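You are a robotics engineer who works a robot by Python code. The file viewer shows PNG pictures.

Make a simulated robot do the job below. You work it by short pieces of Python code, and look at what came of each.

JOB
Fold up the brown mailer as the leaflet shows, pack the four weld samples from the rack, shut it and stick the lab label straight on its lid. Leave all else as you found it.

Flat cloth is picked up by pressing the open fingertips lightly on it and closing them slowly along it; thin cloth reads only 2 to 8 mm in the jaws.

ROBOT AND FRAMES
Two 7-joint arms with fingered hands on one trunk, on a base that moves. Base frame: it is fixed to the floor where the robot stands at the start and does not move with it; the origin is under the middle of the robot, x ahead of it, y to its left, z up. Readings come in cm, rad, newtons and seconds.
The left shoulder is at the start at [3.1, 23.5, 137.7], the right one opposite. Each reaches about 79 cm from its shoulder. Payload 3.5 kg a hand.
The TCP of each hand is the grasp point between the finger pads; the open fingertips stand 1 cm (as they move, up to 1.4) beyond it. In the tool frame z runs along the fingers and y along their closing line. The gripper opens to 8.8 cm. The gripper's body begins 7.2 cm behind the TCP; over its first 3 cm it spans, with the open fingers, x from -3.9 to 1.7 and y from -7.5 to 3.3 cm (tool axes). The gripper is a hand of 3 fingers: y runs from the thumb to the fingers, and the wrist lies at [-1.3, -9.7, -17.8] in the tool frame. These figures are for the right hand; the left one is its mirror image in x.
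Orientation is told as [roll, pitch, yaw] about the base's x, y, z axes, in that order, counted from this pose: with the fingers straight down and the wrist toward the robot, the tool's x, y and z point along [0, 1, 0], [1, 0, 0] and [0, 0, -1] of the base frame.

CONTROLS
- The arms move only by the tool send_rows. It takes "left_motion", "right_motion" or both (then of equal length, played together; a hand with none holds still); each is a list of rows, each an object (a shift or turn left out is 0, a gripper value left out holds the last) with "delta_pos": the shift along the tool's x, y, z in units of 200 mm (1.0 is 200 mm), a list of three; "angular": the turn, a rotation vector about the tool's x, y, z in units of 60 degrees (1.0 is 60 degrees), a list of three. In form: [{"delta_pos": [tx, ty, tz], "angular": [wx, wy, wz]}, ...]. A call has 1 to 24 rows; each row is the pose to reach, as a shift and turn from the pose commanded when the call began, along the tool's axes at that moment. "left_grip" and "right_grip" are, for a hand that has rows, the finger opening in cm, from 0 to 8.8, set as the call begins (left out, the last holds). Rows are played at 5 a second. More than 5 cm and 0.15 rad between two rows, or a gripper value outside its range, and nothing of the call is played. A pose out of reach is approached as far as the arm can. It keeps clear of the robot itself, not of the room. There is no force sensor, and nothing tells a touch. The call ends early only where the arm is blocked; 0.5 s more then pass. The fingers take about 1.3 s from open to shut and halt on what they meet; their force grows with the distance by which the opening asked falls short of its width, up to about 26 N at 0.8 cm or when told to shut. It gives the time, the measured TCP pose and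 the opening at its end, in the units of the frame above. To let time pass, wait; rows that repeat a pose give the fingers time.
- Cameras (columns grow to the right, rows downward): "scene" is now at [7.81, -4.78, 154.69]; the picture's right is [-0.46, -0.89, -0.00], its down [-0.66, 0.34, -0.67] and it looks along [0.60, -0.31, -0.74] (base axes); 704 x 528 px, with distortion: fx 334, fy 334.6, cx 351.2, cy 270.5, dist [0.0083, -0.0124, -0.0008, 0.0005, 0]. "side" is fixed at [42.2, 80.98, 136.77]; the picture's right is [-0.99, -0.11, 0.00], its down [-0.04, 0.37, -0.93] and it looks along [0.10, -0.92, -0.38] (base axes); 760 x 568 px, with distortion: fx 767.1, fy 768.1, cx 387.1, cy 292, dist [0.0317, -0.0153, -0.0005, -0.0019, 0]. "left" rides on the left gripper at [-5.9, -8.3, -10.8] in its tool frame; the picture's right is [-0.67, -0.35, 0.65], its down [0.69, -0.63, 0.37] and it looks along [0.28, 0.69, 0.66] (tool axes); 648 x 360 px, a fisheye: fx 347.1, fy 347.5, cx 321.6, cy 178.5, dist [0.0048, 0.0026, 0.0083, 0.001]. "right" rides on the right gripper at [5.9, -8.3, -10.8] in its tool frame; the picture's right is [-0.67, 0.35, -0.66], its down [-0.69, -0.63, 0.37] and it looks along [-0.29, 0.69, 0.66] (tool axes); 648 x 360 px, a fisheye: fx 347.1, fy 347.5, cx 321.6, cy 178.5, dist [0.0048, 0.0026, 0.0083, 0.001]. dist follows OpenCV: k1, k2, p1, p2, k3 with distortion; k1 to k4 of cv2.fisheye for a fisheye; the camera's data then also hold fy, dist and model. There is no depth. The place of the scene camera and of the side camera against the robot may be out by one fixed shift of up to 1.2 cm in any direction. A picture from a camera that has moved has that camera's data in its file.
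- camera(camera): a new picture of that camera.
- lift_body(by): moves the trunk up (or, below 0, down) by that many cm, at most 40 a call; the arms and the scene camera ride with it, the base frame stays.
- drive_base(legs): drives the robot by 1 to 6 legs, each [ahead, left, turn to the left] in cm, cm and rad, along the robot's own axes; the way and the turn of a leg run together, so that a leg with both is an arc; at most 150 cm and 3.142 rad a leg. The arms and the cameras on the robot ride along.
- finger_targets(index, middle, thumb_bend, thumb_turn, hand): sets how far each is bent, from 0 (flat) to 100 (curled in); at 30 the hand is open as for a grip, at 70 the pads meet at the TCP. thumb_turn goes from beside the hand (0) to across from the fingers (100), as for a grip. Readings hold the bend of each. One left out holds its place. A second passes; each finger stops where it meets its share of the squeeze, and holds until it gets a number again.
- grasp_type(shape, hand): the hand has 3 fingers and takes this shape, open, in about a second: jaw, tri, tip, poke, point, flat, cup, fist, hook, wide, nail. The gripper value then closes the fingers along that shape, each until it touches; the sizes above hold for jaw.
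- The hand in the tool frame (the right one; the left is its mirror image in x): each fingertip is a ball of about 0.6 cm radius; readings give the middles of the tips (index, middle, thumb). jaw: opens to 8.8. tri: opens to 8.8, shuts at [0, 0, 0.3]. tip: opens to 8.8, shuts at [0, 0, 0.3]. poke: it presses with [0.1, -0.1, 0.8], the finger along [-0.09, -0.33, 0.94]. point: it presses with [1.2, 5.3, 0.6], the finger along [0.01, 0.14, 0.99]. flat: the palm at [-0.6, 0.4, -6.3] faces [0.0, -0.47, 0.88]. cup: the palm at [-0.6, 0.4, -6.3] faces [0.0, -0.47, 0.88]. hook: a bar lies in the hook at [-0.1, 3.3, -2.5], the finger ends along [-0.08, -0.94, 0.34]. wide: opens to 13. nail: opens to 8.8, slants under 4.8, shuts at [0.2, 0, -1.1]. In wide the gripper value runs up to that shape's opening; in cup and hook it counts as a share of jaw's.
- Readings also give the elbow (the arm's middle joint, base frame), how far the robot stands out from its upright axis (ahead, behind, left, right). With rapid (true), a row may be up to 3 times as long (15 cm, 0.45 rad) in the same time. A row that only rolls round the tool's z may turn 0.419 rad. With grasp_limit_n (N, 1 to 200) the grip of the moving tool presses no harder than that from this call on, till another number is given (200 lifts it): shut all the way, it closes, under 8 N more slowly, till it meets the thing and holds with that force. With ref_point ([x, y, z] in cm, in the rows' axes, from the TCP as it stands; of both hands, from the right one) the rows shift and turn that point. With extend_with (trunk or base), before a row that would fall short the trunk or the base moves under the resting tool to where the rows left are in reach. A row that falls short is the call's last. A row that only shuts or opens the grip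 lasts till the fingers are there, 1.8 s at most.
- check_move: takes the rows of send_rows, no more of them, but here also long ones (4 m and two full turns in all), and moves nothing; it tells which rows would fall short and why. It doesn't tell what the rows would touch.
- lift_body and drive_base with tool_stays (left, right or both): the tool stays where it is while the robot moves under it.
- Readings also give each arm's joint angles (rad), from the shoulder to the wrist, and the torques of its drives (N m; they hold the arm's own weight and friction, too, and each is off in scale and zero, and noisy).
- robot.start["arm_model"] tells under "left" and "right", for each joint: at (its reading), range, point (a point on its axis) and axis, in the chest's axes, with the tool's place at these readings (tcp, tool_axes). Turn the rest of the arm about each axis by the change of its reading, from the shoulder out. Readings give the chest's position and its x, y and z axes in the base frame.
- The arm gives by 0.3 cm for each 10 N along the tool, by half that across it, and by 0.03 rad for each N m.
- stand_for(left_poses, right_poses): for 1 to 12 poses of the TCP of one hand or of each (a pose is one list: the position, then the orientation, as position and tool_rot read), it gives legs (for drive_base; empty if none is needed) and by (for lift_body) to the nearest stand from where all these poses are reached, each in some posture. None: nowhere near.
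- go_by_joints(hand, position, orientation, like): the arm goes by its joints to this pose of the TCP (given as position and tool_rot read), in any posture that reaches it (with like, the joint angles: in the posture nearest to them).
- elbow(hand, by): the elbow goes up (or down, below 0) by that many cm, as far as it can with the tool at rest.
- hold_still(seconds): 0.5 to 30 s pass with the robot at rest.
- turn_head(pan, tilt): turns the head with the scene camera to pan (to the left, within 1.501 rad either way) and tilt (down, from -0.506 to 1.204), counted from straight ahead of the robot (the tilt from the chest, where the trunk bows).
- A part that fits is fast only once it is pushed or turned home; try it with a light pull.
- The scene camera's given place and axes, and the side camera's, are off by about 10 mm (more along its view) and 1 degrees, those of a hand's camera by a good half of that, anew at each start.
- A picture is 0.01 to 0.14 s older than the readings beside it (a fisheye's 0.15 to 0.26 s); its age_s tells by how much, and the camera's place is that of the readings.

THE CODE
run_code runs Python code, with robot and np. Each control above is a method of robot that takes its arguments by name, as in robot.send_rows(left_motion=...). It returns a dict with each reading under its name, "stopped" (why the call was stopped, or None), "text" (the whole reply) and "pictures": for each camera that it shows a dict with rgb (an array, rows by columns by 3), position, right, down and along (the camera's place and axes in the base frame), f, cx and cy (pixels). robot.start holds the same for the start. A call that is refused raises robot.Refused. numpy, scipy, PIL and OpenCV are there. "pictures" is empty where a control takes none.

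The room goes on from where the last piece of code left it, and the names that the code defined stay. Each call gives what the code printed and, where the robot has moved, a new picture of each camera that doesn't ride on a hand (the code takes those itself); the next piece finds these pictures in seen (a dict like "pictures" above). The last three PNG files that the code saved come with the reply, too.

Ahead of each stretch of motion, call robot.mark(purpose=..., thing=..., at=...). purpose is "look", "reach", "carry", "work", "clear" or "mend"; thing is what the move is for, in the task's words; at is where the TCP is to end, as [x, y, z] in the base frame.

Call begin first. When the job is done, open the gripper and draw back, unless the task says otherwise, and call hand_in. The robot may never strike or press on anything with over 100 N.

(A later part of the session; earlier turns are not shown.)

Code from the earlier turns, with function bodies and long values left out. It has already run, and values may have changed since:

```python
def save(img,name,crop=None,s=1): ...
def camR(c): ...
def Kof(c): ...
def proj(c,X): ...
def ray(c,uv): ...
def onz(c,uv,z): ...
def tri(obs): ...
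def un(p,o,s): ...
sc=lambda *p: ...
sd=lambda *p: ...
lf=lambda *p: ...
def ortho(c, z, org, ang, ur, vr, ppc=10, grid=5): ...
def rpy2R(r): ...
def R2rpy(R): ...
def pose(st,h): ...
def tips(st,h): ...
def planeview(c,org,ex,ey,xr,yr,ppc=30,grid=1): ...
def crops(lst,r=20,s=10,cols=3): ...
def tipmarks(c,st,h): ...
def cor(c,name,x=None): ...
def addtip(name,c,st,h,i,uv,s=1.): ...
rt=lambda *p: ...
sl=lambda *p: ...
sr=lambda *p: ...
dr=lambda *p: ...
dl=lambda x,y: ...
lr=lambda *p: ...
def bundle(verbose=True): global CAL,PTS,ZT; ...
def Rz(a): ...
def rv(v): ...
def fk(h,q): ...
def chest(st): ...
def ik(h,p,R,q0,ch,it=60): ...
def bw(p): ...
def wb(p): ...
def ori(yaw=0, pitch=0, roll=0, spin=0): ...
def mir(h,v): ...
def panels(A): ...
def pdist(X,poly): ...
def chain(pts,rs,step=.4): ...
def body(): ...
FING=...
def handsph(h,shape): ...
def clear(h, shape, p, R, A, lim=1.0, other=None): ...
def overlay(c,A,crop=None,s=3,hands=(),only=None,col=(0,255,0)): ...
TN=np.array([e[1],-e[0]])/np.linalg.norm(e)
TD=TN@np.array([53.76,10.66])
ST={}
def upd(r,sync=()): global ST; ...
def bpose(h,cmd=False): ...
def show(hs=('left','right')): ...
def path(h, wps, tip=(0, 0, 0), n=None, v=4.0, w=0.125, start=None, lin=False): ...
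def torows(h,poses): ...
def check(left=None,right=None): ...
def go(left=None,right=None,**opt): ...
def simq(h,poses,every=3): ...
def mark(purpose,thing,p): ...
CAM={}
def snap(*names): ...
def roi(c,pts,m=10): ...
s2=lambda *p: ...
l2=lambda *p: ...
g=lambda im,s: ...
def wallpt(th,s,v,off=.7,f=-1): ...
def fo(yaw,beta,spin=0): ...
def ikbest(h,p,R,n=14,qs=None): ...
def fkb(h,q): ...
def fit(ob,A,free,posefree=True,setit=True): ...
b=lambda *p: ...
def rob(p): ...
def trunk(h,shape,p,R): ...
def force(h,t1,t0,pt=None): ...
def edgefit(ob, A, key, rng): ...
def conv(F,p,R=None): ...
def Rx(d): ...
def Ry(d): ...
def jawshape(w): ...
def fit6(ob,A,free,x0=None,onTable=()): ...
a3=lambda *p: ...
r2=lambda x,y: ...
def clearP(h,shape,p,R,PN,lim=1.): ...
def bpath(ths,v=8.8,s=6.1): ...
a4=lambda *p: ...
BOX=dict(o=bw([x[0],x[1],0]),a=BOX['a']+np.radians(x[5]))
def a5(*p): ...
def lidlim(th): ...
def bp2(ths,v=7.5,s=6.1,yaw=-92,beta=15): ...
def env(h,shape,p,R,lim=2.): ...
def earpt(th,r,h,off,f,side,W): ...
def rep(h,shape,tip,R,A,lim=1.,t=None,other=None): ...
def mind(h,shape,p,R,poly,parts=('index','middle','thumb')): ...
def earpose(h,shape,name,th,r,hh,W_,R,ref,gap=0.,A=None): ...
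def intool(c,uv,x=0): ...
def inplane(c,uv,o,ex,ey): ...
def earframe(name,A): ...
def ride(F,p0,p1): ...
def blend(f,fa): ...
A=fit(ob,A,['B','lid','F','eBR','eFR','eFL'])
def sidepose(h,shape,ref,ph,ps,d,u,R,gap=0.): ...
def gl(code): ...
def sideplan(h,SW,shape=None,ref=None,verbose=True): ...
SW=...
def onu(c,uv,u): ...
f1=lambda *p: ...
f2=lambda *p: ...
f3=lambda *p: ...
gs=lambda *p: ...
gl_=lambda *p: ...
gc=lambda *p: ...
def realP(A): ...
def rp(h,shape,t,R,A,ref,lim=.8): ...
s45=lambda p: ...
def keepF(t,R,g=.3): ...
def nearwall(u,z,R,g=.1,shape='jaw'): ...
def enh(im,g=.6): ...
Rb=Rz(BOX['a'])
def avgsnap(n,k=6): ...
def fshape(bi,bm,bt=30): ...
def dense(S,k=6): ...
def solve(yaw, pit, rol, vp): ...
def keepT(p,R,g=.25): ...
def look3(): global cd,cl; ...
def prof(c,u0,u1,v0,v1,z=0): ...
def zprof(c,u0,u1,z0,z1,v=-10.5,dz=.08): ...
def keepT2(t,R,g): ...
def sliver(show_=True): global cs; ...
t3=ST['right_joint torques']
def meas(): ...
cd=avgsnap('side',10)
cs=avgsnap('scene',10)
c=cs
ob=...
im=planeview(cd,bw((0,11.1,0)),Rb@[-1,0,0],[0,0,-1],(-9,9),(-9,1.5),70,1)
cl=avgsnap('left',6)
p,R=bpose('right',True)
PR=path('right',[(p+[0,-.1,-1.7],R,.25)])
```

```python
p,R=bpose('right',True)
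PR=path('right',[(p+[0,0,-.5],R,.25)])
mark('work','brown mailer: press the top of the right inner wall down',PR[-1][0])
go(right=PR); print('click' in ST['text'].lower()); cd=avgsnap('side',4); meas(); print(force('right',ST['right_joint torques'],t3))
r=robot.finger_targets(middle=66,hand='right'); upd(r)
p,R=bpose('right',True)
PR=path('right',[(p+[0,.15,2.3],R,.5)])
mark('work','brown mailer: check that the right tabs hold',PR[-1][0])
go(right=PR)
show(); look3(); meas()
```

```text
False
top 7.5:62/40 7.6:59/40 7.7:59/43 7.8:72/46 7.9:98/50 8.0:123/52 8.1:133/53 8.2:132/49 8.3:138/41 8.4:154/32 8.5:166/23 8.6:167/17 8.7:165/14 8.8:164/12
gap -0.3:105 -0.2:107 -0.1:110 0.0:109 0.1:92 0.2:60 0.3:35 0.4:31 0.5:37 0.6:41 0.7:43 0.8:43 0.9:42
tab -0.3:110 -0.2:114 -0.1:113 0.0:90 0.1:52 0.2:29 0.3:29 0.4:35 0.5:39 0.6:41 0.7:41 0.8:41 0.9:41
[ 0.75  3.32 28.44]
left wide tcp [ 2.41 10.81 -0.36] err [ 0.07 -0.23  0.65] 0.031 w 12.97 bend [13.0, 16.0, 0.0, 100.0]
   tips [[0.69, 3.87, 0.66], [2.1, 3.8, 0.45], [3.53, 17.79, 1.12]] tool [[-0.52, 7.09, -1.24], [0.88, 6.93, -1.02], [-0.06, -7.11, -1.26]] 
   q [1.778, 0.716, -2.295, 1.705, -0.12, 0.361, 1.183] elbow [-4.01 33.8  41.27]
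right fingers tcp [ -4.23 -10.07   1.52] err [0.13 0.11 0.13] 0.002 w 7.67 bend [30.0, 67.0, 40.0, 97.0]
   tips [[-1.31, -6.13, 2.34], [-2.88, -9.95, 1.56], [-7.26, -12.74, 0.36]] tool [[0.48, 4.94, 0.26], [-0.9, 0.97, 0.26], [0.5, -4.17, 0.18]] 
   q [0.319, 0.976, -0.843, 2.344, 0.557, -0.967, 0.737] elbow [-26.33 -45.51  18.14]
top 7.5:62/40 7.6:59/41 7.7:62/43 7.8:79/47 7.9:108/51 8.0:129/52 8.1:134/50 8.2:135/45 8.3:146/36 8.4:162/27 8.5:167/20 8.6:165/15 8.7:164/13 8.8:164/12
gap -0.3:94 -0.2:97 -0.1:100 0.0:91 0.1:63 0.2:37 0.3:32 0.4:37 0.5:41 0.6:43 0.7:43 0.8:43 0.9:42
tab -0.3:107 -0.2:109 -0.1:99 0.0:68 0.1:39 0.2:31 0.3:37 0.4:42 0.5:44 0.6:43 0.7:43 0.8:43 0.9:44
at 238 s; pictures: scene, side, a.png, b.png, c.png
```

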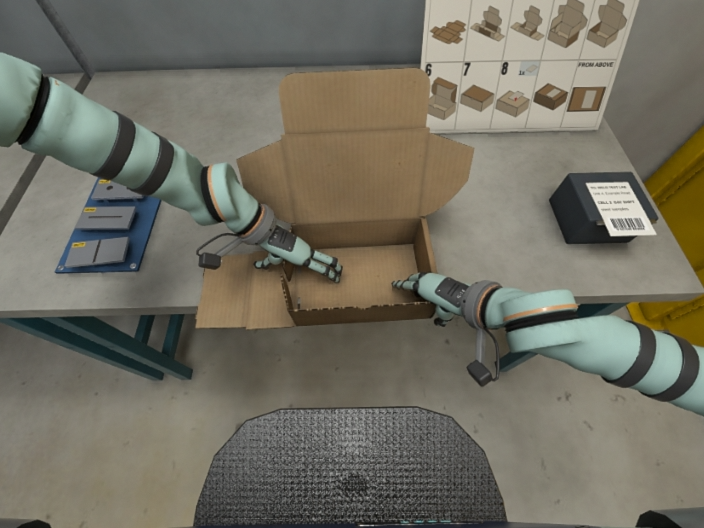

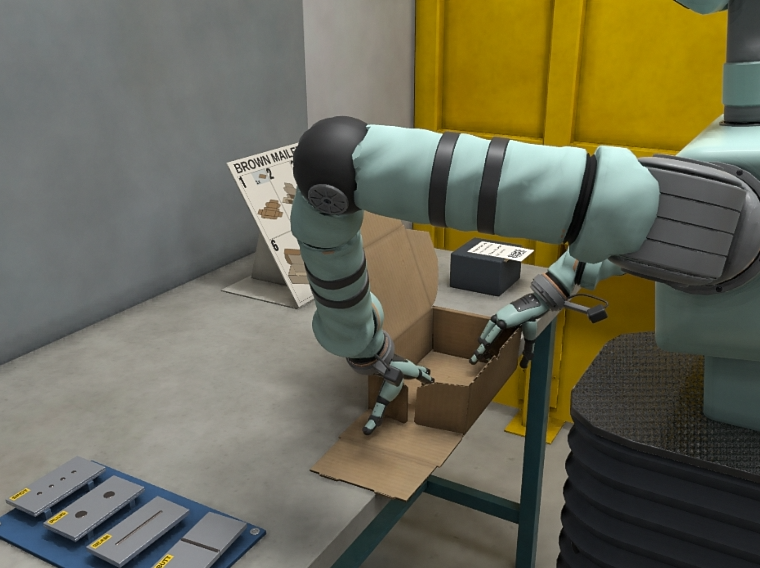

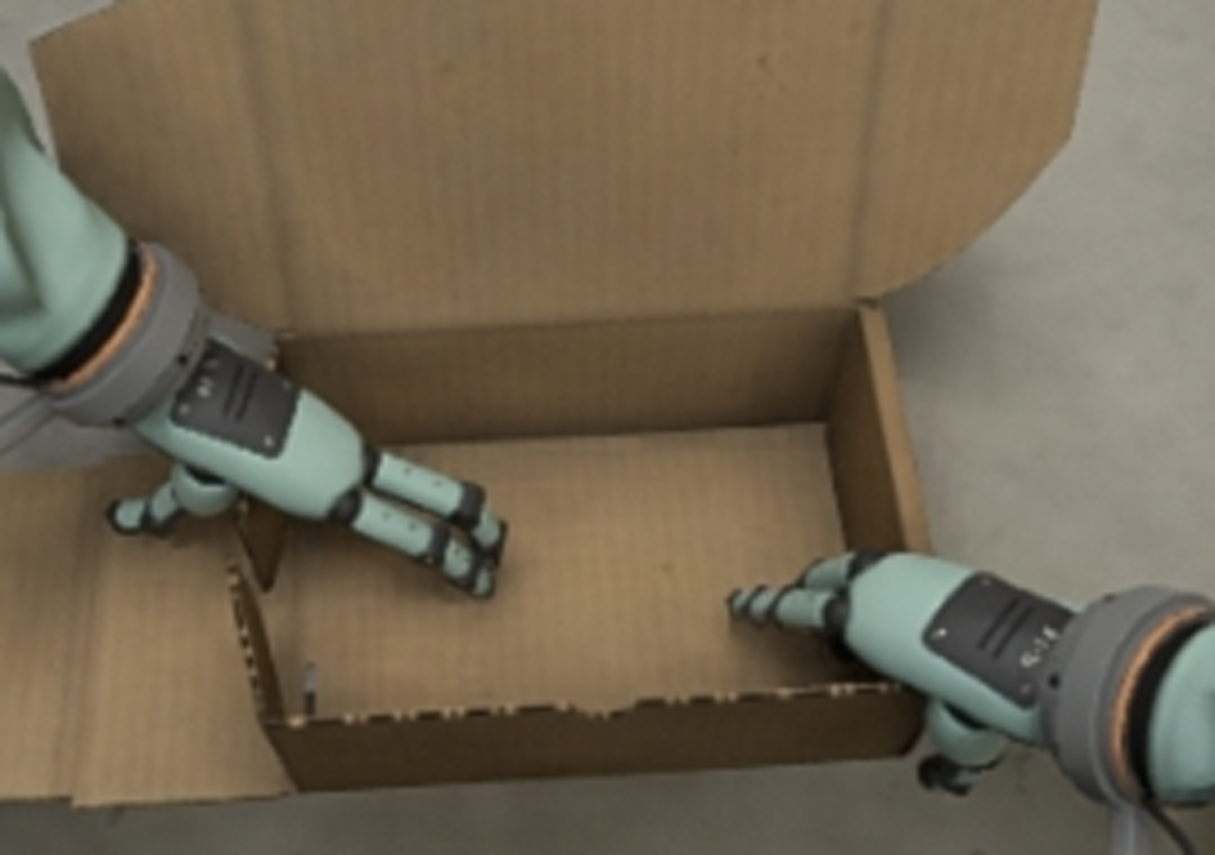

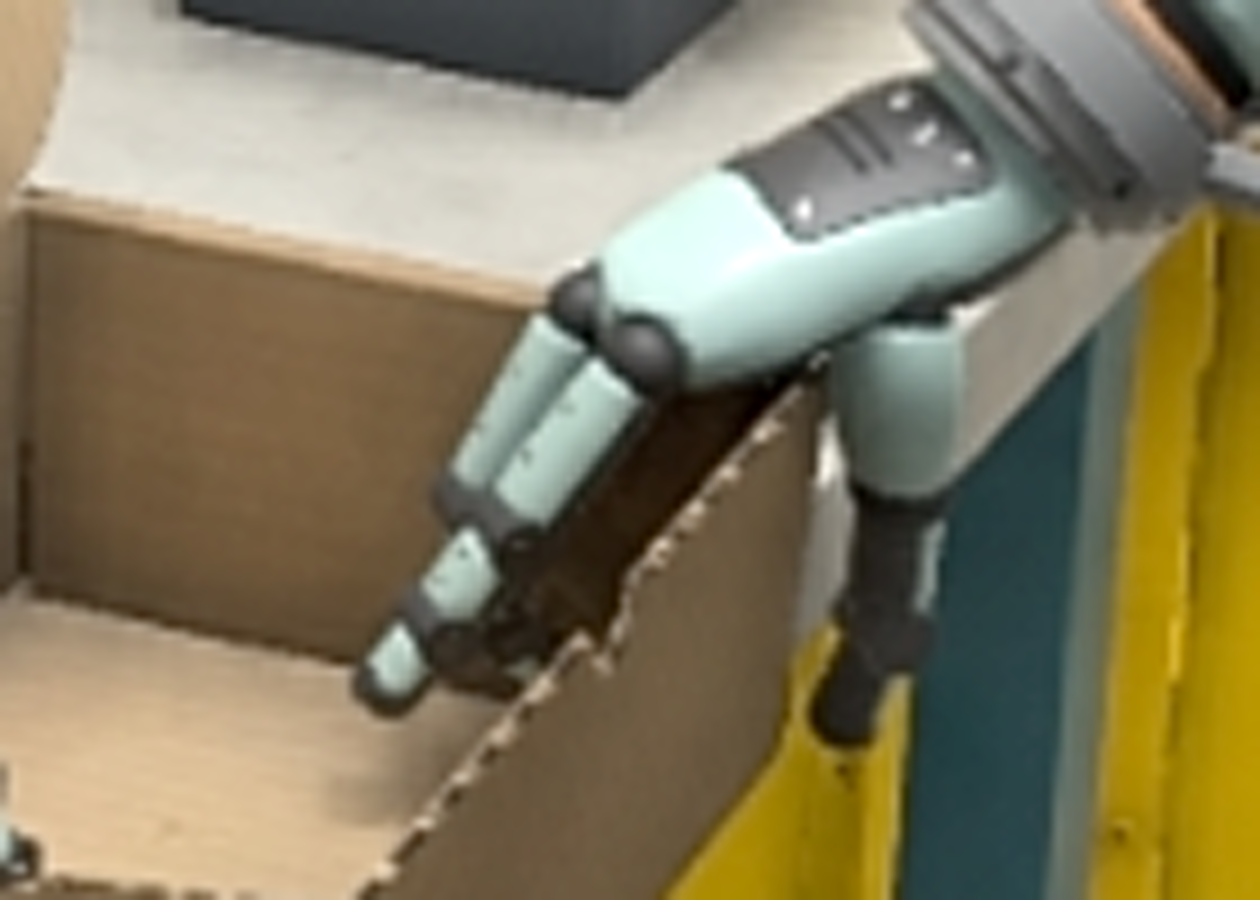

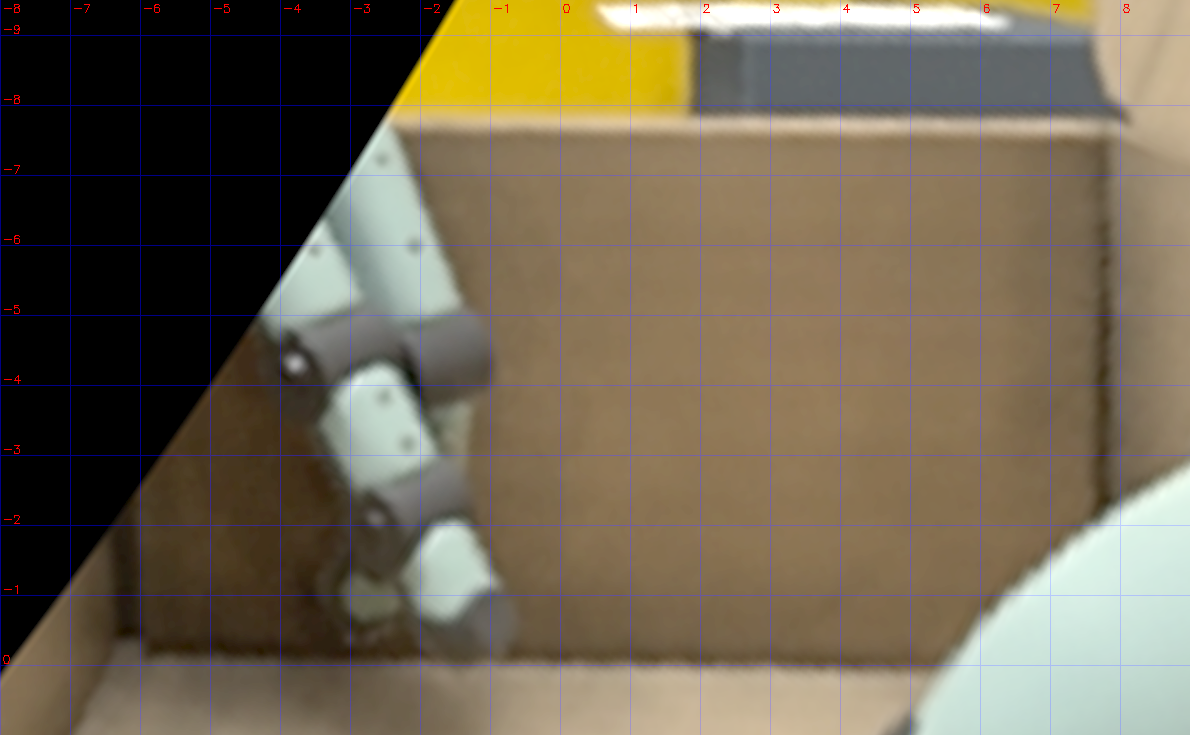

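```python
cs=avgsnap('scene',8); cd=avgsnap('side',8); c=cs
ob=[(c,'F',2,s45((260,723))),(c,'F',1,s45((296,792))),(c,'F',0,s45((906,755))),(c,'lid',0,s45((857,303))),(c,'dL',5,s45((29,42))),(c,'oL',3,s45((72,806)))]
A=fit(ob,A,['F','lid','B'],setit=True); Rb=Rz(BOX['a']); A.update(oR=90,iR=180); print(A,BOX)
for v in (-11,0,11,20,27):
    u=(TD-TN@bw((0,v,0))[:2])/(TN@(Rb@[1,0,0])[:2]) if len(TN)==2 else (TD-TN@bw((0,v,0)))/(TN@(Rb@[1,0,0])); print(v,round(u,2),end='; ')
show()
save(overlay(cs,A,(180,60,500,340),3.6),'a.png')
save(overlay(cd,A,(295,290,540,510),5),'b.png')
print(SW)
```

```text
shift [ 0.66 -0.15  0.  ] turn 2.57 {'F': 86.5, 'lid': -19.5, 'B': 90.1} res [0.6 0.7 2.6 1.9 0.4 0.3]
{'F': 86.5, 'B': 90.1, 'lid': -19.5, 'eBL': 79.3, 'eFL': 78.7, 'eFR': 90, 'eBR': 90, 'oR': 90, 'iR': 180} {'o': array([ 44.05, -23.07,  80.32]), 'a': np.float64(-0.3652807053436738)}
-11 -4.58; 0 -4.2; 11 -3.82; 20 -3.5; 27 -3.26; left wide tcp [ 2.24 10.87 -0.36] err [ 0.05 -0.23  0.65] 0.031 w 12.97 bend [13.0, 16.0, 0.0, 100.0]
   tips [[0.21, 4.02, 0.66], [1.61, 3.88, 0.45], [3.67, 17.79, 1.12]] tool [[-0.52, 7.09, -1.24], [0.88, 6.93, -1.02], [-0.06, -7.11, -1.26]] 
   q [1.778, 0.716, -2.295, 1.705, -0.12, 0.361, 1.183] elbow [-3.14 34.12 41.27]
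right fingers tcp [-5.33 -9.69  1.52] err [0.14 0.1  0.13] 0.002 w 7.67 bend [30.0, 67.0, 40.0, 97.0]
   tips [[-2.24, -5.89, 2.34], [-3.98, -9.63, 1.56], [-8.48, -12.22, 0.36]] tool [[0.48, 4.94, 0.26], [-0.9, 0.97, 0.26], [0.5, -4.17, 0.18]] 
   q [0.319, 0.976, -0.843, 2.344, 0.557, -0.967, 0.737] elbow [-29.   -44.11  18.14]
[(0, 0, 3.5, -5.9, 62, -52, 0.8), (10, 0, 3.6, -5.9, 62, -52, 0), (25, 2, 3.9, -5.8, 65, -52, 0), (45, 6, 4.2, -5.0, 74, -50, 0), (65, 12, 4.3, -3.4, 83, -46, 0), (85, 20, 4.3, -1.8, 89, -40, 0), (91, 45, 4.3, -1.0, 90, -26, 0), (91, 70, 4.3, -1, 90, -13, 0), (90, 95, 4.3, -1, 90, -3, 0), (90, 118, 4.6, -1, 90, 0, 0), (89, 135, 5.4, -1, 90, 0, 0)]
at 238 s; pictures: a.png, b.png
```

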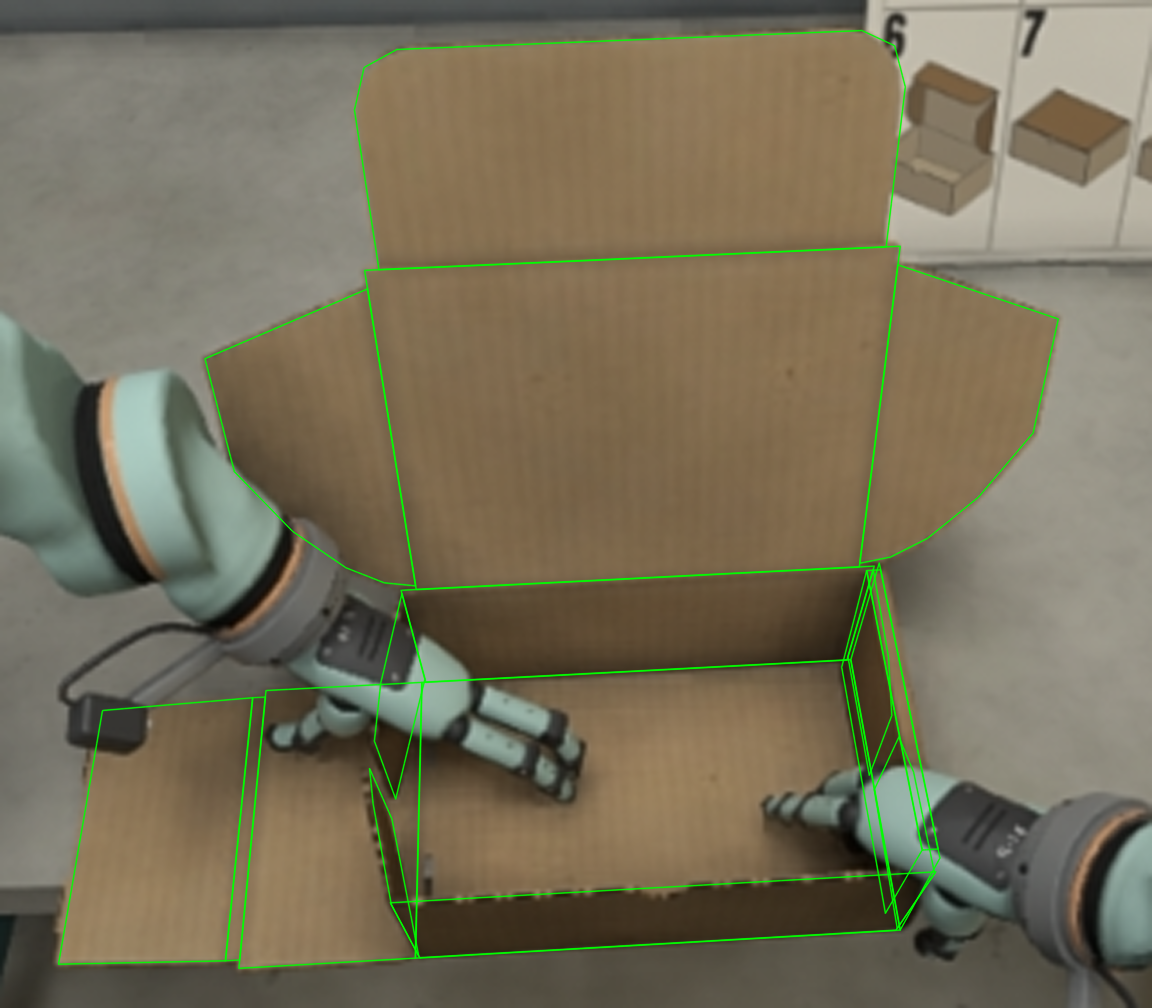

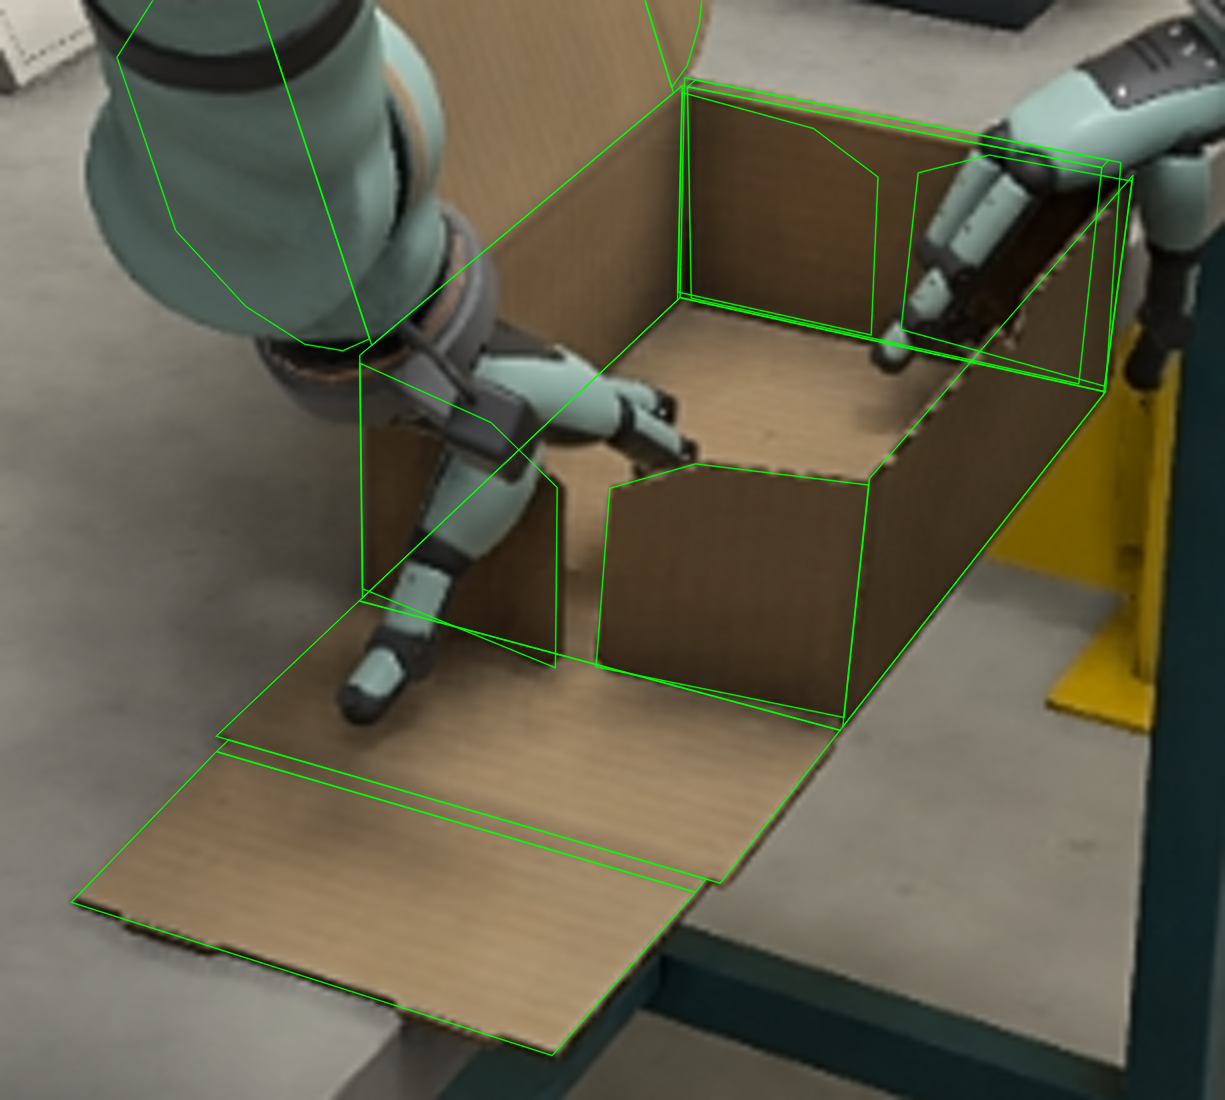

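```python
import inspect
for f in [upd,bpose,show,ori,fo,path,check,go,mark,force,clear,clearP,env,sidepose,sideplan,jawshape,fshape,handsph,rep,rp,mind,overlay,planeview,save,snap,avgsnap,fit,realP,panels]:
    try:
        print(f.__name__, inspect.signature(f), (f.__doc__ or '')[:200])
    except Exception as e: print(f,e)
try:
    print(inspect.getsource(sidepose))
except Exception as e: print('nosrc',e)
show()
snap('scene','side','left','right')
save(CAM['scene']['rgb'],'a.png',None,1.5)
save(CAM['side']['rgb'],'b.png',None,1.5)
```

```text
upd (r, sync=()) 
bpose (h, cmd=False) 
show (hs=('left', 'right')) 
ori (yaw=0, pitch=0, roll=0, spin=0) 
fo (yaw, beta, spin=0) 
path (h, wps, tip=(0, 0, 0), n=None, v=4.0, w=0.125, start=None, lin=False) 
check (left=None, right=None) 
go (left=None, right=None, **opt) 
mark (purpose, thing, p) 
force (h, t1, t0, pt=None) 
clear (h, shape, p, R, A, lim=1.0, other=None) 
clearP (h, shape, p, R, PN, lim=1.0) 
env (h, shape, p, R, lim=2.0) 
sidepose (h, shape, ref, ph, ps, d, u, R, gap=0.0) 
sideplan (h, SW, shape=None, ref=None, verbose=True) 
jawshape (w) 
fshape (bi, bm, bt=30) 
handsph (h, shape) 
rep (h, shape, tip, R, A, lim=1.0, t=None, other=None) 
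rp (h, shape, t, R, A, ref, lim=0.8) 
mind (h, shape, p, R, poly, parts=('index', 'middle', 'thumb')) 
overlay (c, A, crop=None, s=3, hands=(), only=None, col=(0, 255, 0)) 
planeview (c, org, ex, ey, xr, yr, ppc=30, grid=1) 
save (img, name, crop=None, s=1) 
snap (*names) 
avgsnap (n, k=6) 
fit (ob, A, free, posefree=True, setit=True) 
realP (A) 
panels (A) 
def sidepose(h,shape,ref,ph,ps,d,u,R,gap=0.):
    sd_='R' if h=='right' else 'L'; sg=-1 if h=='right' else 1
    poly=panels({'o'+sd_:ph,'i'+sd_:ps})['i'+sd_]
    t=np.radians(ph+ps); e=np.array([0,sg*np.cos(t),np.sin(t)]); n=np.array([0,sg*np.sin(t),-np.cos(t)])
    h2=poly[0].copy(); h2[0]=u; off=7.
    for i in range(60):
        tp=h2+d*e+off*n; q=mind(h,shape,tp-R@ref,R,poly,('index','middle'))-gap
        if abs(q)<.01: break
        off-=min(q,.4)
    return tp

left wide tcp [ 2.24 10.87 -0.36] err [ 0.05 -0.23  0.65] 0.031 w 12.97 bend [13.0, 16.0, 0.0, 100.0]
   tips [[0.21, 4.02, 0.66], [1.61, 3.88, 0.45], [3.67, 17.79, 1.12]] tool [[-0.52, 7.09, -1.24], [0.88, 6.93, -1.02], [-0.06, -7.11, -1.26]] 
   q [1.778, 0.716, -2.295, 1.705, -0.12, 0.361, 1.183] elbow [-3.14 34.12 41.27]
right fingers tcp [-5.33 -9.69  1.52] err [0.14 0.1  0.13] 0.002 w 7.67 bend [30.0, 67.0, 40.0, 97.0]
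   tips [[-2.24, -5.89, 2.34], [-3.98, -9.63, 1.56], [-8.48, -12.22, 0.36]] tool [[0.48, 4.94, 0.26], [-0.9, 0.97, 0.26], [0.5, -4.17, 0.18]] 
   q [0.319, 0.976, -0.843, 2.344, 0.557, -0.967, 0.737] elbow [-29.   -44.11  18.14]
at 238 s; pictures: a.png, b.png
```

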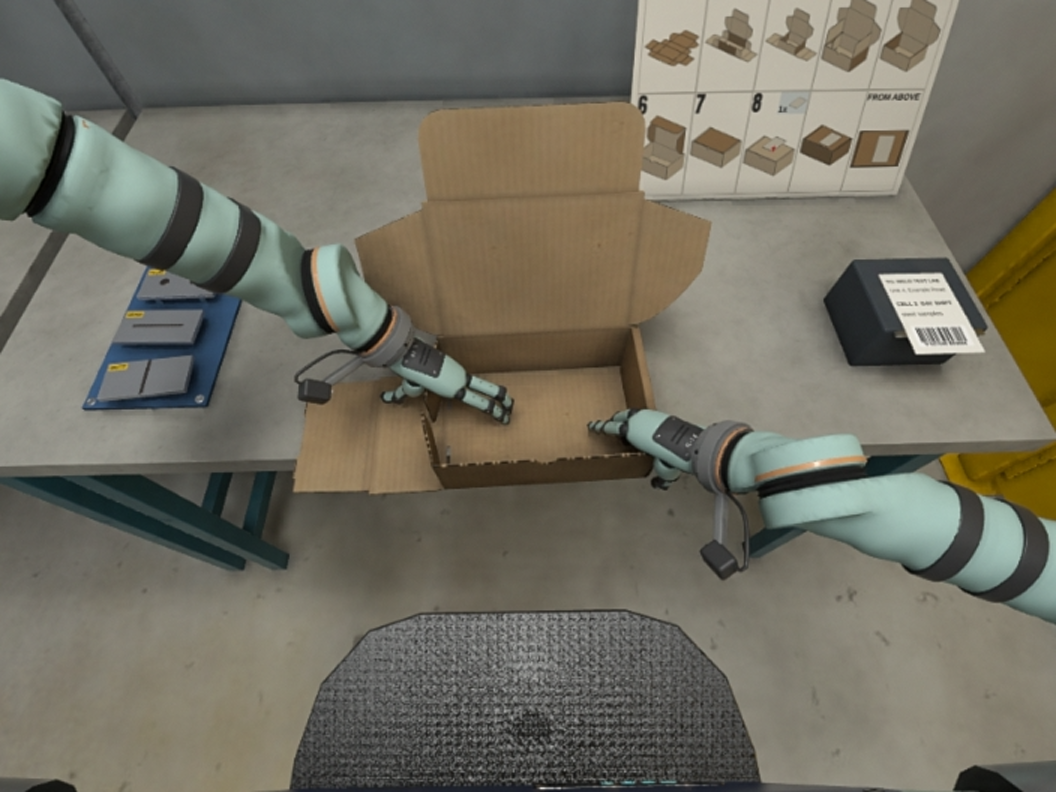

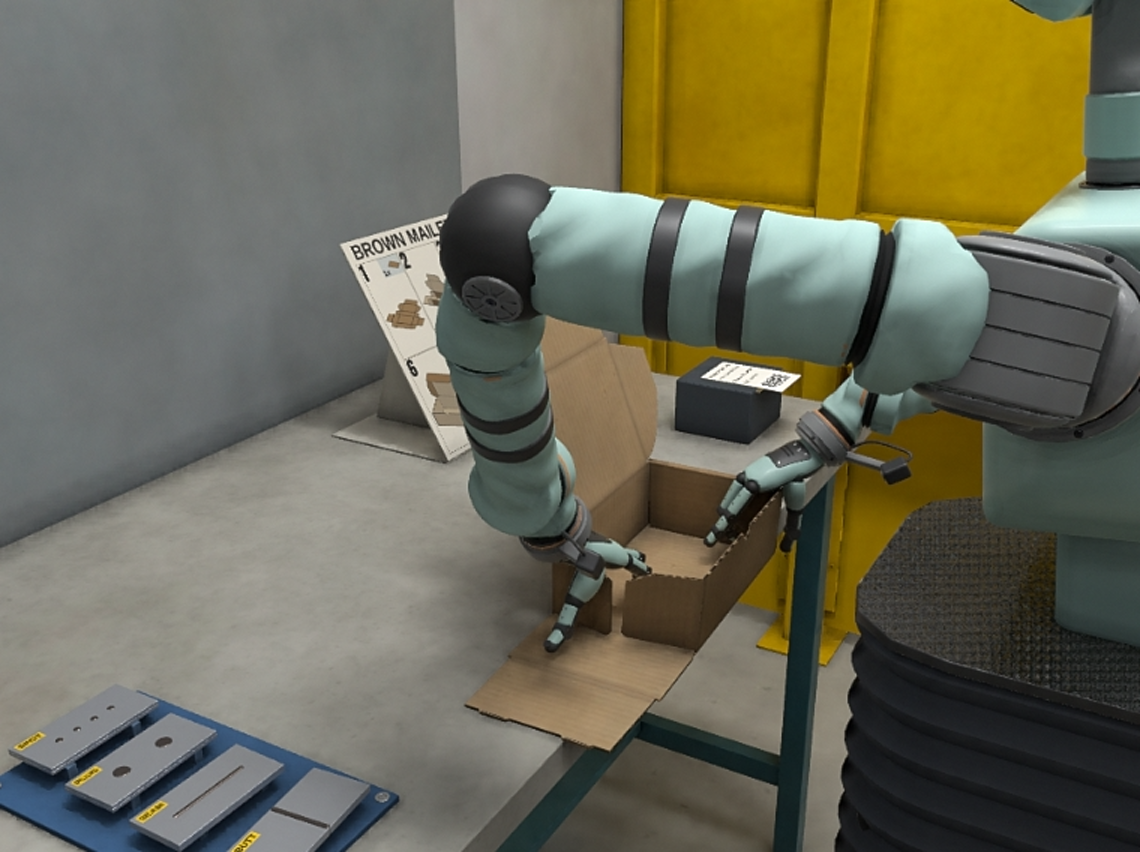

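```python
PN=realP(A)
p0,Rr0=bpose('right',True); print(p0, bpose('right')[0])
for v in (-9.3,-8.8,-8.3):
  for pit in (0,3,5):
    R=ori(90,pit,0); tip=np.array([2.,v+5,0.62]); ref=np.array([-.2,4.95,.27]); p=tip-R@ref
    print(v,pit,p.round(2),(p+R@np.array([0,-5,.1])).round(2),clearP('right','jaw',p,R,PN,.8))
print(FING['jaw']); print(FING['wide']); print({k:v.shape for k,v in handsph('right','jaw').items()})
```

```text
[-5.47 -9.8   1.39] [-5.33 -9.69  1.52]
-9.3 0 [ 1.8  -9.25  0.89] [  1.8  -14.25   0.79] ['palm-oR 0.8', 'palm-rR 0.5', 'palm-iR 0.5', 'index-base 0.1', 'middle-base -0.0', 'thumb-eBR -0.0', 'thumb-oR -0.8', 'thumb-rR -0.8', 'thumb-iR -0.4']
-9.3 3 [ 1.8  -9.23  1.15] [  1.8  -14.23   1.31] ['index-base 0.1', 'middle-base -0.0', 'thumb-eBR -0.1', 'thumb-oR -0.9', 'thumb-rR -0.9', 'thumb-iR -0.5']
-9.3 5 [ 1.8  -9.21  1.32] [  1.8  -14.2    1.66] ['index-base 0.1', 'middle-base -0.0', 'thumb-eBR -0.1', 'thumb-oR -1.0', 'thumb-rR -1.0', 'thumb-iR -0.5']
-8.8 0 [ 1.8  -8.75  0.89] [  1.8  -13.75   0.79] ['palm-rR 0.7', 'palm-iR 0.7', 'index-base 0.1', 'middle-base -0.0', 'thumb-eBR -0.4', 'thumb-oR -1.2', 'thumb-rR -1.2', 'thumb-iR -0.8']
-8.8 3 [ 1.8  -8.73  1.15] [  1.8  -13.73   1.31] ['index-base 0.1', 'middle-base -0.0', 'thumb-eBR -0.5', 'thumb-oR -1.2', 'thumb-rR -1.2', 'thumb-iR -0.9']
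-8.8 5 [ 1.8  -8.71  1.32] [  1.8  -13.7    1.66] ['index-base 0.1', 'middle-base -0.0', 'thumb-eBR -0.5', 'thumb-oR -1.2', 'thumb-rR -1.2', 'thumb-iR -0.9']
-8.3 0 [ 1.8  -8.25  0.89] [  1.8  -13.25   0.79] ['index-base 0.1', 'middle-base -0.0', 'thumb-eBR -0.8', 'thumb-oR -1.2', 'thumb-rR -1.3', 'thumb-iR -1.2']
-8.3 3 [ 1.8  -8.23  1.15] [  1.8  -13.23   1.31] ['index-base 0.1', 'middle-base -0.0', 'thumb-eBR -0.9', 'thumb-oR -1.1', 'thumb-rR -1.2', 'thumb-iR -1.2']
-8.3 5 [ 1.8  -8.21  1.32] [  1.8  -13.2    1.66] ['index-base 0.1', 'middle-base -0.0', 'thumb-eBR -0.9', 'thumb-oR -1.0', 'thumb-rR -1.2', 'thumb-iR -1.2']
{'index': [(1.1, 2.3, -6.6), (0.8, 3.7, -3.3), (0.6, 4.6, -1), (0.5, 4.93, 0.2)], 'middle': [(-1.4, 2.8, -6.7), (-1.1, 5.5, -3.4), (-0.95, 5.6, -0.9), (-0.87, 4.97, 0.3)], 'thumb': [(0.6, -2.2, -7.5), (0.3, -3.6, -4.5), (0.1, -4.4, -1.8), (0, -5, 0.12)]}
{'index': [(1.1, 2.4, -6.5), (0.9, 4.9, -3.9), (0.65, 6.4, -2.3), (0.53, 7.08, -1.3)], 'middle': [(-1.4, 2.8, -6.6), (-1.15, 6.0, -3.9), (-1.0, 7.0, -2.1), (-0.88, 7.09, -0.95)], 'thumb': [(0.6, -2.2, -7.5), (0.4, -4.2, -4.8), (0.2, -5.7, -2.6), (0, -6.9, -1.1)]}
{'flange': (14, 4), 'wrist': (5, 4), 'palm': (51, 4), 'cam': (18, 4), 'index': (26, 4), 'middle': (29, 4), 'thumb': (29, 4)}
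at 238 s; pictures: none, as the robot has not moved
```

```python
FING['L73']=dict(index=FING[fshape(45,73,30)]['index'],middle=[(-1.4,2.8,-6.7),(-1.1,3.3,-2.45),(-.95,1.6,-.5),(-.8,.05,.04)],thumb=[(.6,-2.2,-7.5),(.4,-4.25,-4.85),(.2,-5.8,-2.7),(.05,-7.1,-1.26)])
print(np.round(FING['L73']['index'],2))
cur=fshape(30,67,40); PN=realP(A)
pR,RR=bpose('right',True); pL,RL=bpose('left',True)
wR=[(pR+[-.5,-.5,3.2],RR,2.5),(pR+[0,0,7.5],ori(55,-8,-3),2.5),(np.array([-2.5,-6,11.]),ori(66,-4,0),2.5)]
rowsR=path('right',wR,n=9)
for p,R in rowsR: print(p.round(1),clearP('right',cur,p,R,PN,.6))
wL=[(pL+[0,0,2.2],RL,.7),(pL+[0,.3,6],RL,2.),(np.array([0.5,13,11.5]),ori(-96,-4,0),2.5)]
rowsL=path('left',wL,n=9)
for p,R in rowsL: print(p.round(1),clearP('left','wide',p,R,{**PN,**realP({**A,'B':85})},.6))
print(check(rowsL,rowsR))
```

```text
[[ 1.1   2.3  -6.6 ]
 [ 0.8   3.18 -3.15]
 [ 0.6   3.42 -0.92]
 [ 0.5   3.31  0.24]]
[ -5.8 -10.1   2.8] ['middle-eFR 0.2', 'middle-oR 0.4', 'middle-iR -0.2']
[ -6.  -10.3   4.2] ['middle-eFR 0.1', 'middle-oR 0.3', 'middle-iR -0.3']
[ -5.9 -10.3   5.7] ['middle-eFR 0.1', 'middle-oR 0.3', 'middle-iR -0.3']
[ -5.8 -10.1   7.3] ['middle-eFR 0.4', 'middle-oR 0.6', 'middle-rR 0.1', 'middle-iR -0.0']
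[-5.6 -9.9  8.6] ['middle-rR 0.6', 'middle-iR 0.6']
[-5.2 -9.5  9.4] []
[-4.5 -8.6 10.2] []
[-3.6 -7.4 10.7] []
[-2.5 -6.  11. ] []
[ 2.2 11.1 -0.8] ['palm-eBL -0.8', 'index-base -0.5', 'middle-base -0.5', 'thumb-eBL -0.7', 'thumb-oL 0.1']
[ 2.2 11.1 -0.2] ['palm-eBL -0.3', 'index-base 0.1', 'middle-base -0.3', 'thumb-eBL -0.5']
[ 2.2 11.1  0.6] ['palm-eBL 0.5', 'middle-base 0.5', 'thumb-eBL 0.0']
[ 2.2 11.1  1.6] []
[ 2.2 11.2  3.4] []
[ 2.2 11.4  5.3] []
[ 1.9 11.8  7.3] []
[ 1.3 12.3  9.3] []
[ 0.5 13.  11.5] []
check n=9: every row is in reach
left fingertips at the last pose, as now bent (base frame): [[45.4, -17.1, 93.6], [46.7, -17.6, 93.5], [52.3, -4.7, 92.7]]
right fingertips at the last pose, as now bent (base frame): [[42.8, -23.9, 91.5], [41.1, -27.7, 91.2], [36.4, -30.4, 90.9]]
{'stopped': None, 'text': 'every row is in reach\nleft fingertips at the last pose, as now bent (base frame): [[45.4, -17.1, 93.6], [46.7, -17.6, 93.5], [52.3, -4.7, 92.7]]\nright fingertips at the last pose, as now bent (base frame): [[42.8, -23.9, 91.5], [41.1, -27.7, 91.2], [36.4, -30.4, 90.9]]', 'every row is in reach': '', 'left fingertips at the last pose, as now bent (base frame)': [[45.4, -17.1, 93.6], [46.7, -17.6, 93.5], [52.3, -4.7, 92.7]], 'right fingertips at the last pose, as now bent (base frame)': [[42.8, -23.9, 91.5], [41.1, -27.7, 91.2], [36.4, -30.4, 90.9]], 'pictures': {}}
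at 238 s; pictures: scene, side
```

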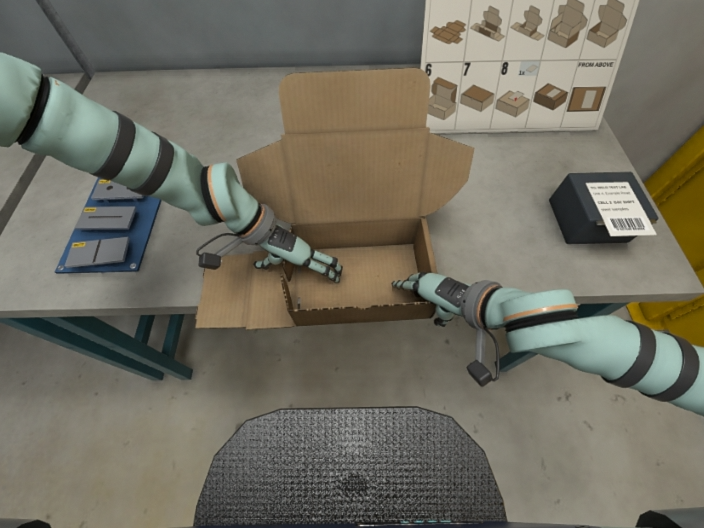

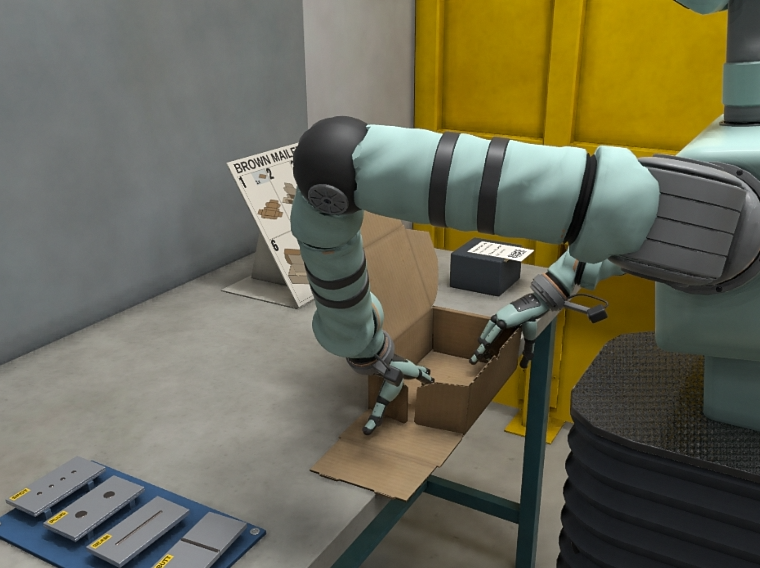

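```python
wR=[(pR+[-.1,.5,2.6],RR,2.5),(pR+[0,.7,7.5],ori(53,-9,-3),2.5),(np.array([-2.5,-6,11.]),ori(66,-4,0),2.5)]
rowsR=path('right',wR,n=9)
for p,R in rowsR: print(p.round(1),clearP('right',cur,p,R,PN,.4))
mark('clear','mailer',[0.5,13,11.5])
r=go(rowsL,rowsR); show()
snap('scene','side')
save(CAM['scene']['rgb'],'a.png',(180,60,500,350),3.2)
save(CAM['side']['rgb'],'b.png',(290,200,560,510),3.2)
```

```text
[-5.5 -9.5  2.8] ['thumb-F 0.0', 'thumb-eFR 0.1']
[-5.6 -9.3  4.1] ['thumb-F 0.3', 'thumb-eFR 0.4', 'thumb-oR 0.4']
[-5.6 -9.2  5.7] ['thumb-F 0.3', 'thumb-eFR 0.3', 'thumb-oR 0.3']
[-5.5 -9.2  7.2] ['thumb-F 0.4', 'thumb-oR 0.3']
[-5.5 -9.1  8.5] ['thumb-oR 0.3']
[-5.3 -8.9  9.4] []
[-4.7 -8.2 10.1] []
[-3.7 -7.2 10.7] []
[-2.5 -6.  11. ] []
left wide tcp [ 0.36 13.15 11.57] err [-0.14  0.15  0.07] 0.002 w 12.97 bend [13.0, 15.0, 0.0, 100.0]
   tips [[-0.9, 6.25, 13.29], [0.51, 6.04, 13.15], [1.06, 20.29, 12.34]] tool [[-0.52, 7.09, -1.24], [0.9, 7.14, -1.1], [-0.06, -7.11, -1.26]] 
   q [2.061, 1.007, -2.349, 2.014, -0.072, 0.393, 1.246] elbow [-8.1  39.93 50.27]
right fingers tcp [-2.22 -6.03 11.08] err [ 0.28 -0.03  0.08] 0.005 w 7.67 bend [30.0, 66.0, 40.0, 97.0]
   tips [[-0.65, -1.32, 11.18], [-1.0, -5.48, 10.71], [-4.37, -9.61, 10.6]] tool [[0.48, 4.94, 0.26], [-0.89, 0.97, 0.44], [0.5, -4.17, 0.18]] 
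   q [0.894, 1.038, -0.92, 2.258, 1.445, -1.11, 0.442] elbow [-17.29 -43.01  26.35]
at 241 s; pictures: scene, side, a.png, b.png
```

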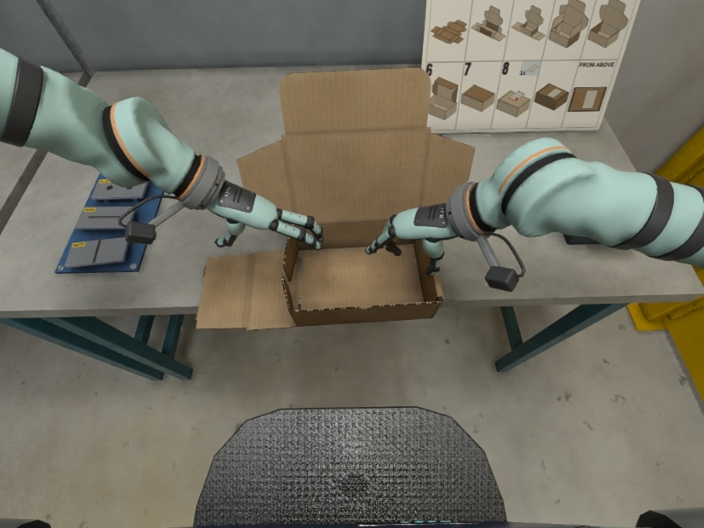

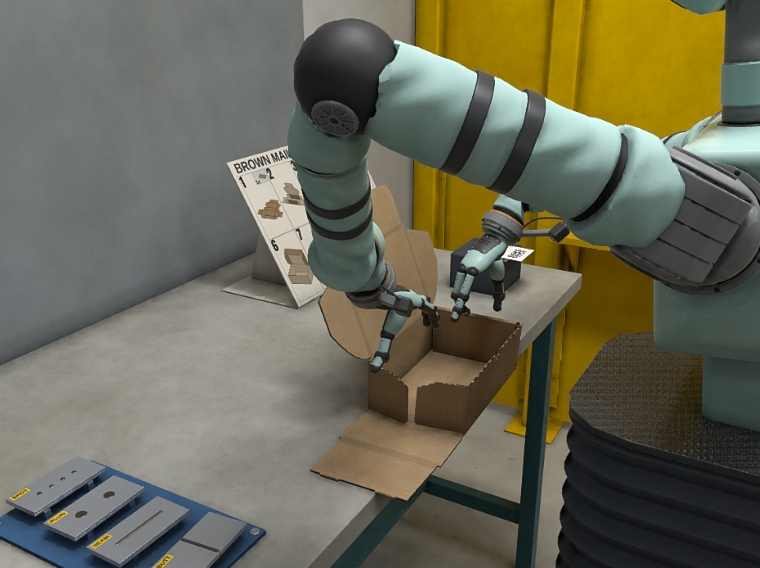

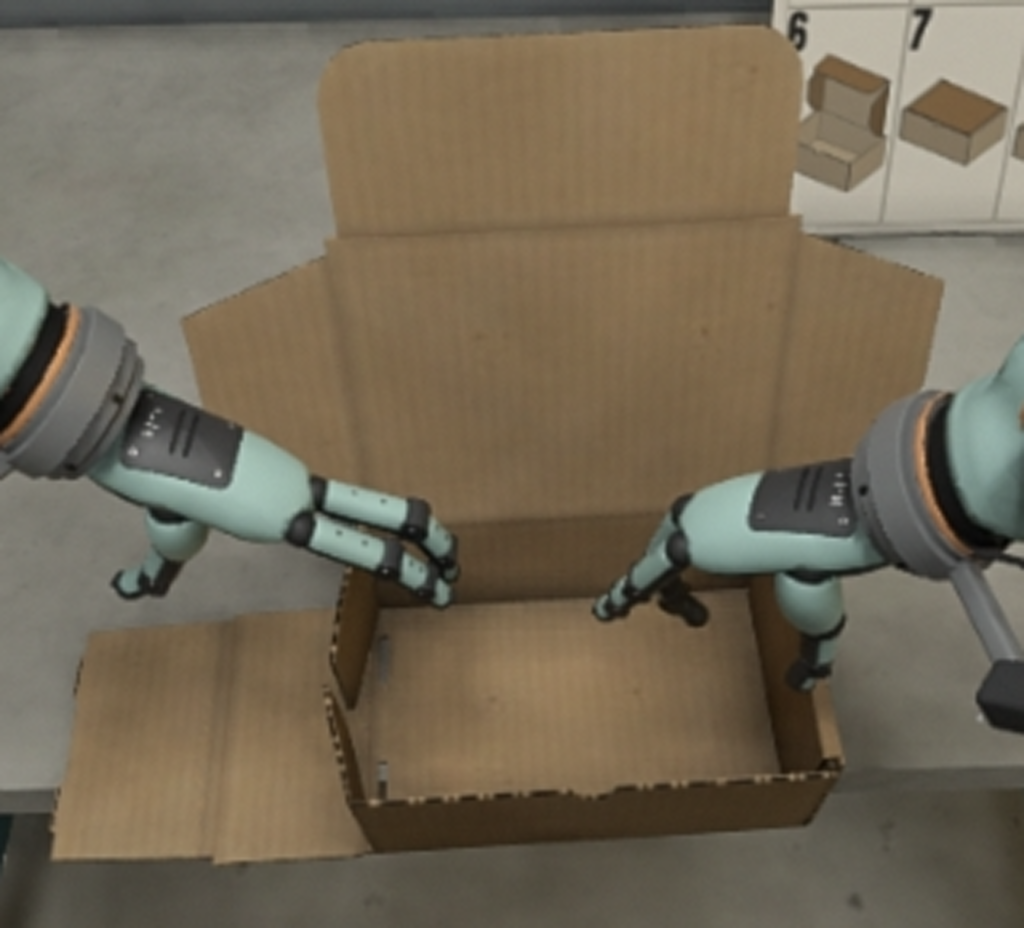

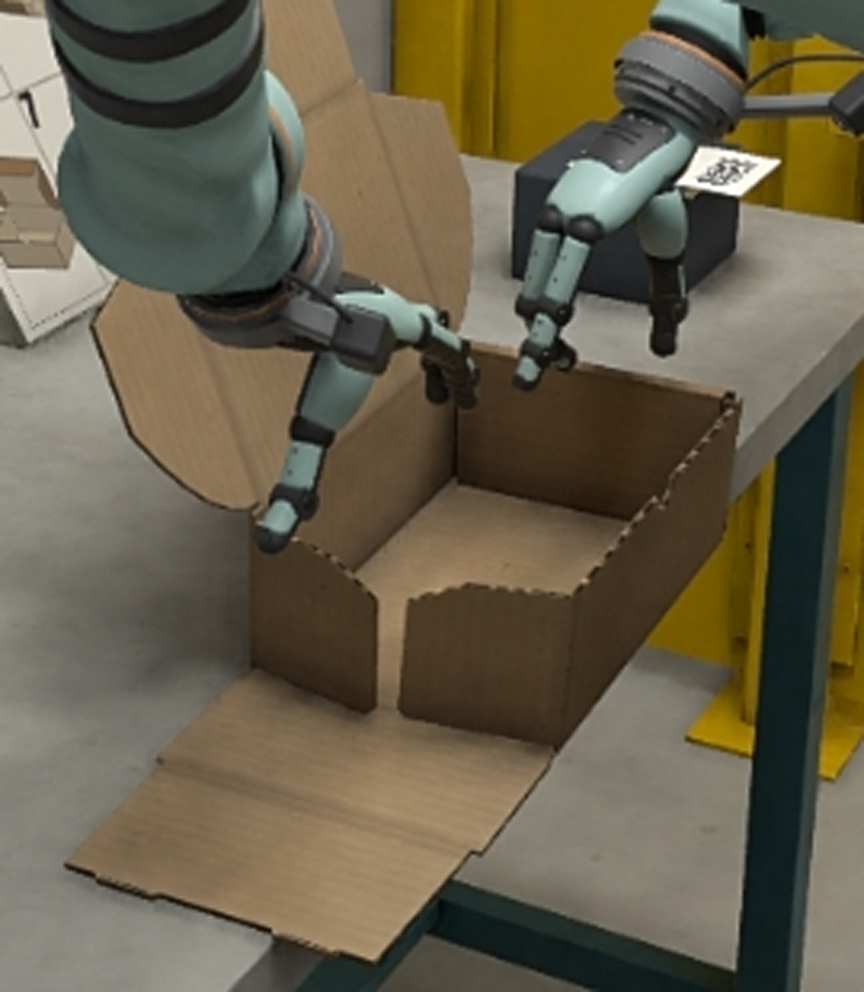

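```python
im=overlay('scene',{**A,'B':89},(180,60,500,350),3.2)
im2=overlay('side',{**A,'B':89},(290,200,560,510),3.2)
print(type(im))
IT=np.array([-.5,3.31,.24]); MTL=np.array([.8,.05,.04])
SWL=[(0,0,3.5,-5.9,62,-52,.8),(10,0,3.6,-5.9,62,-52,0),(25,2,3.9,-5.8,65,-52,0),(45,6,4.2,-5,74,-50,0),(65,12,4.3,-3.4,83,-48,0),(85,20,4.3,-1.8,89,-45,0),(91,45,4.3,-1,90,-42,0)]
w=sideplan('left',SWL,'L73',IT)
for t,R,_ in w: print(env('left','L73',t-R@IT,R,2.))
```

```text
Traceback (most recent call last):
  File "code173", line 1, in <module>
    im=overlay('scene',{**A,'B':89},(180,60,500,350),3.2)
TypeError: string indices must be integers, not 'str'
at 241 s; pictures: none, as the robot has not moved
```

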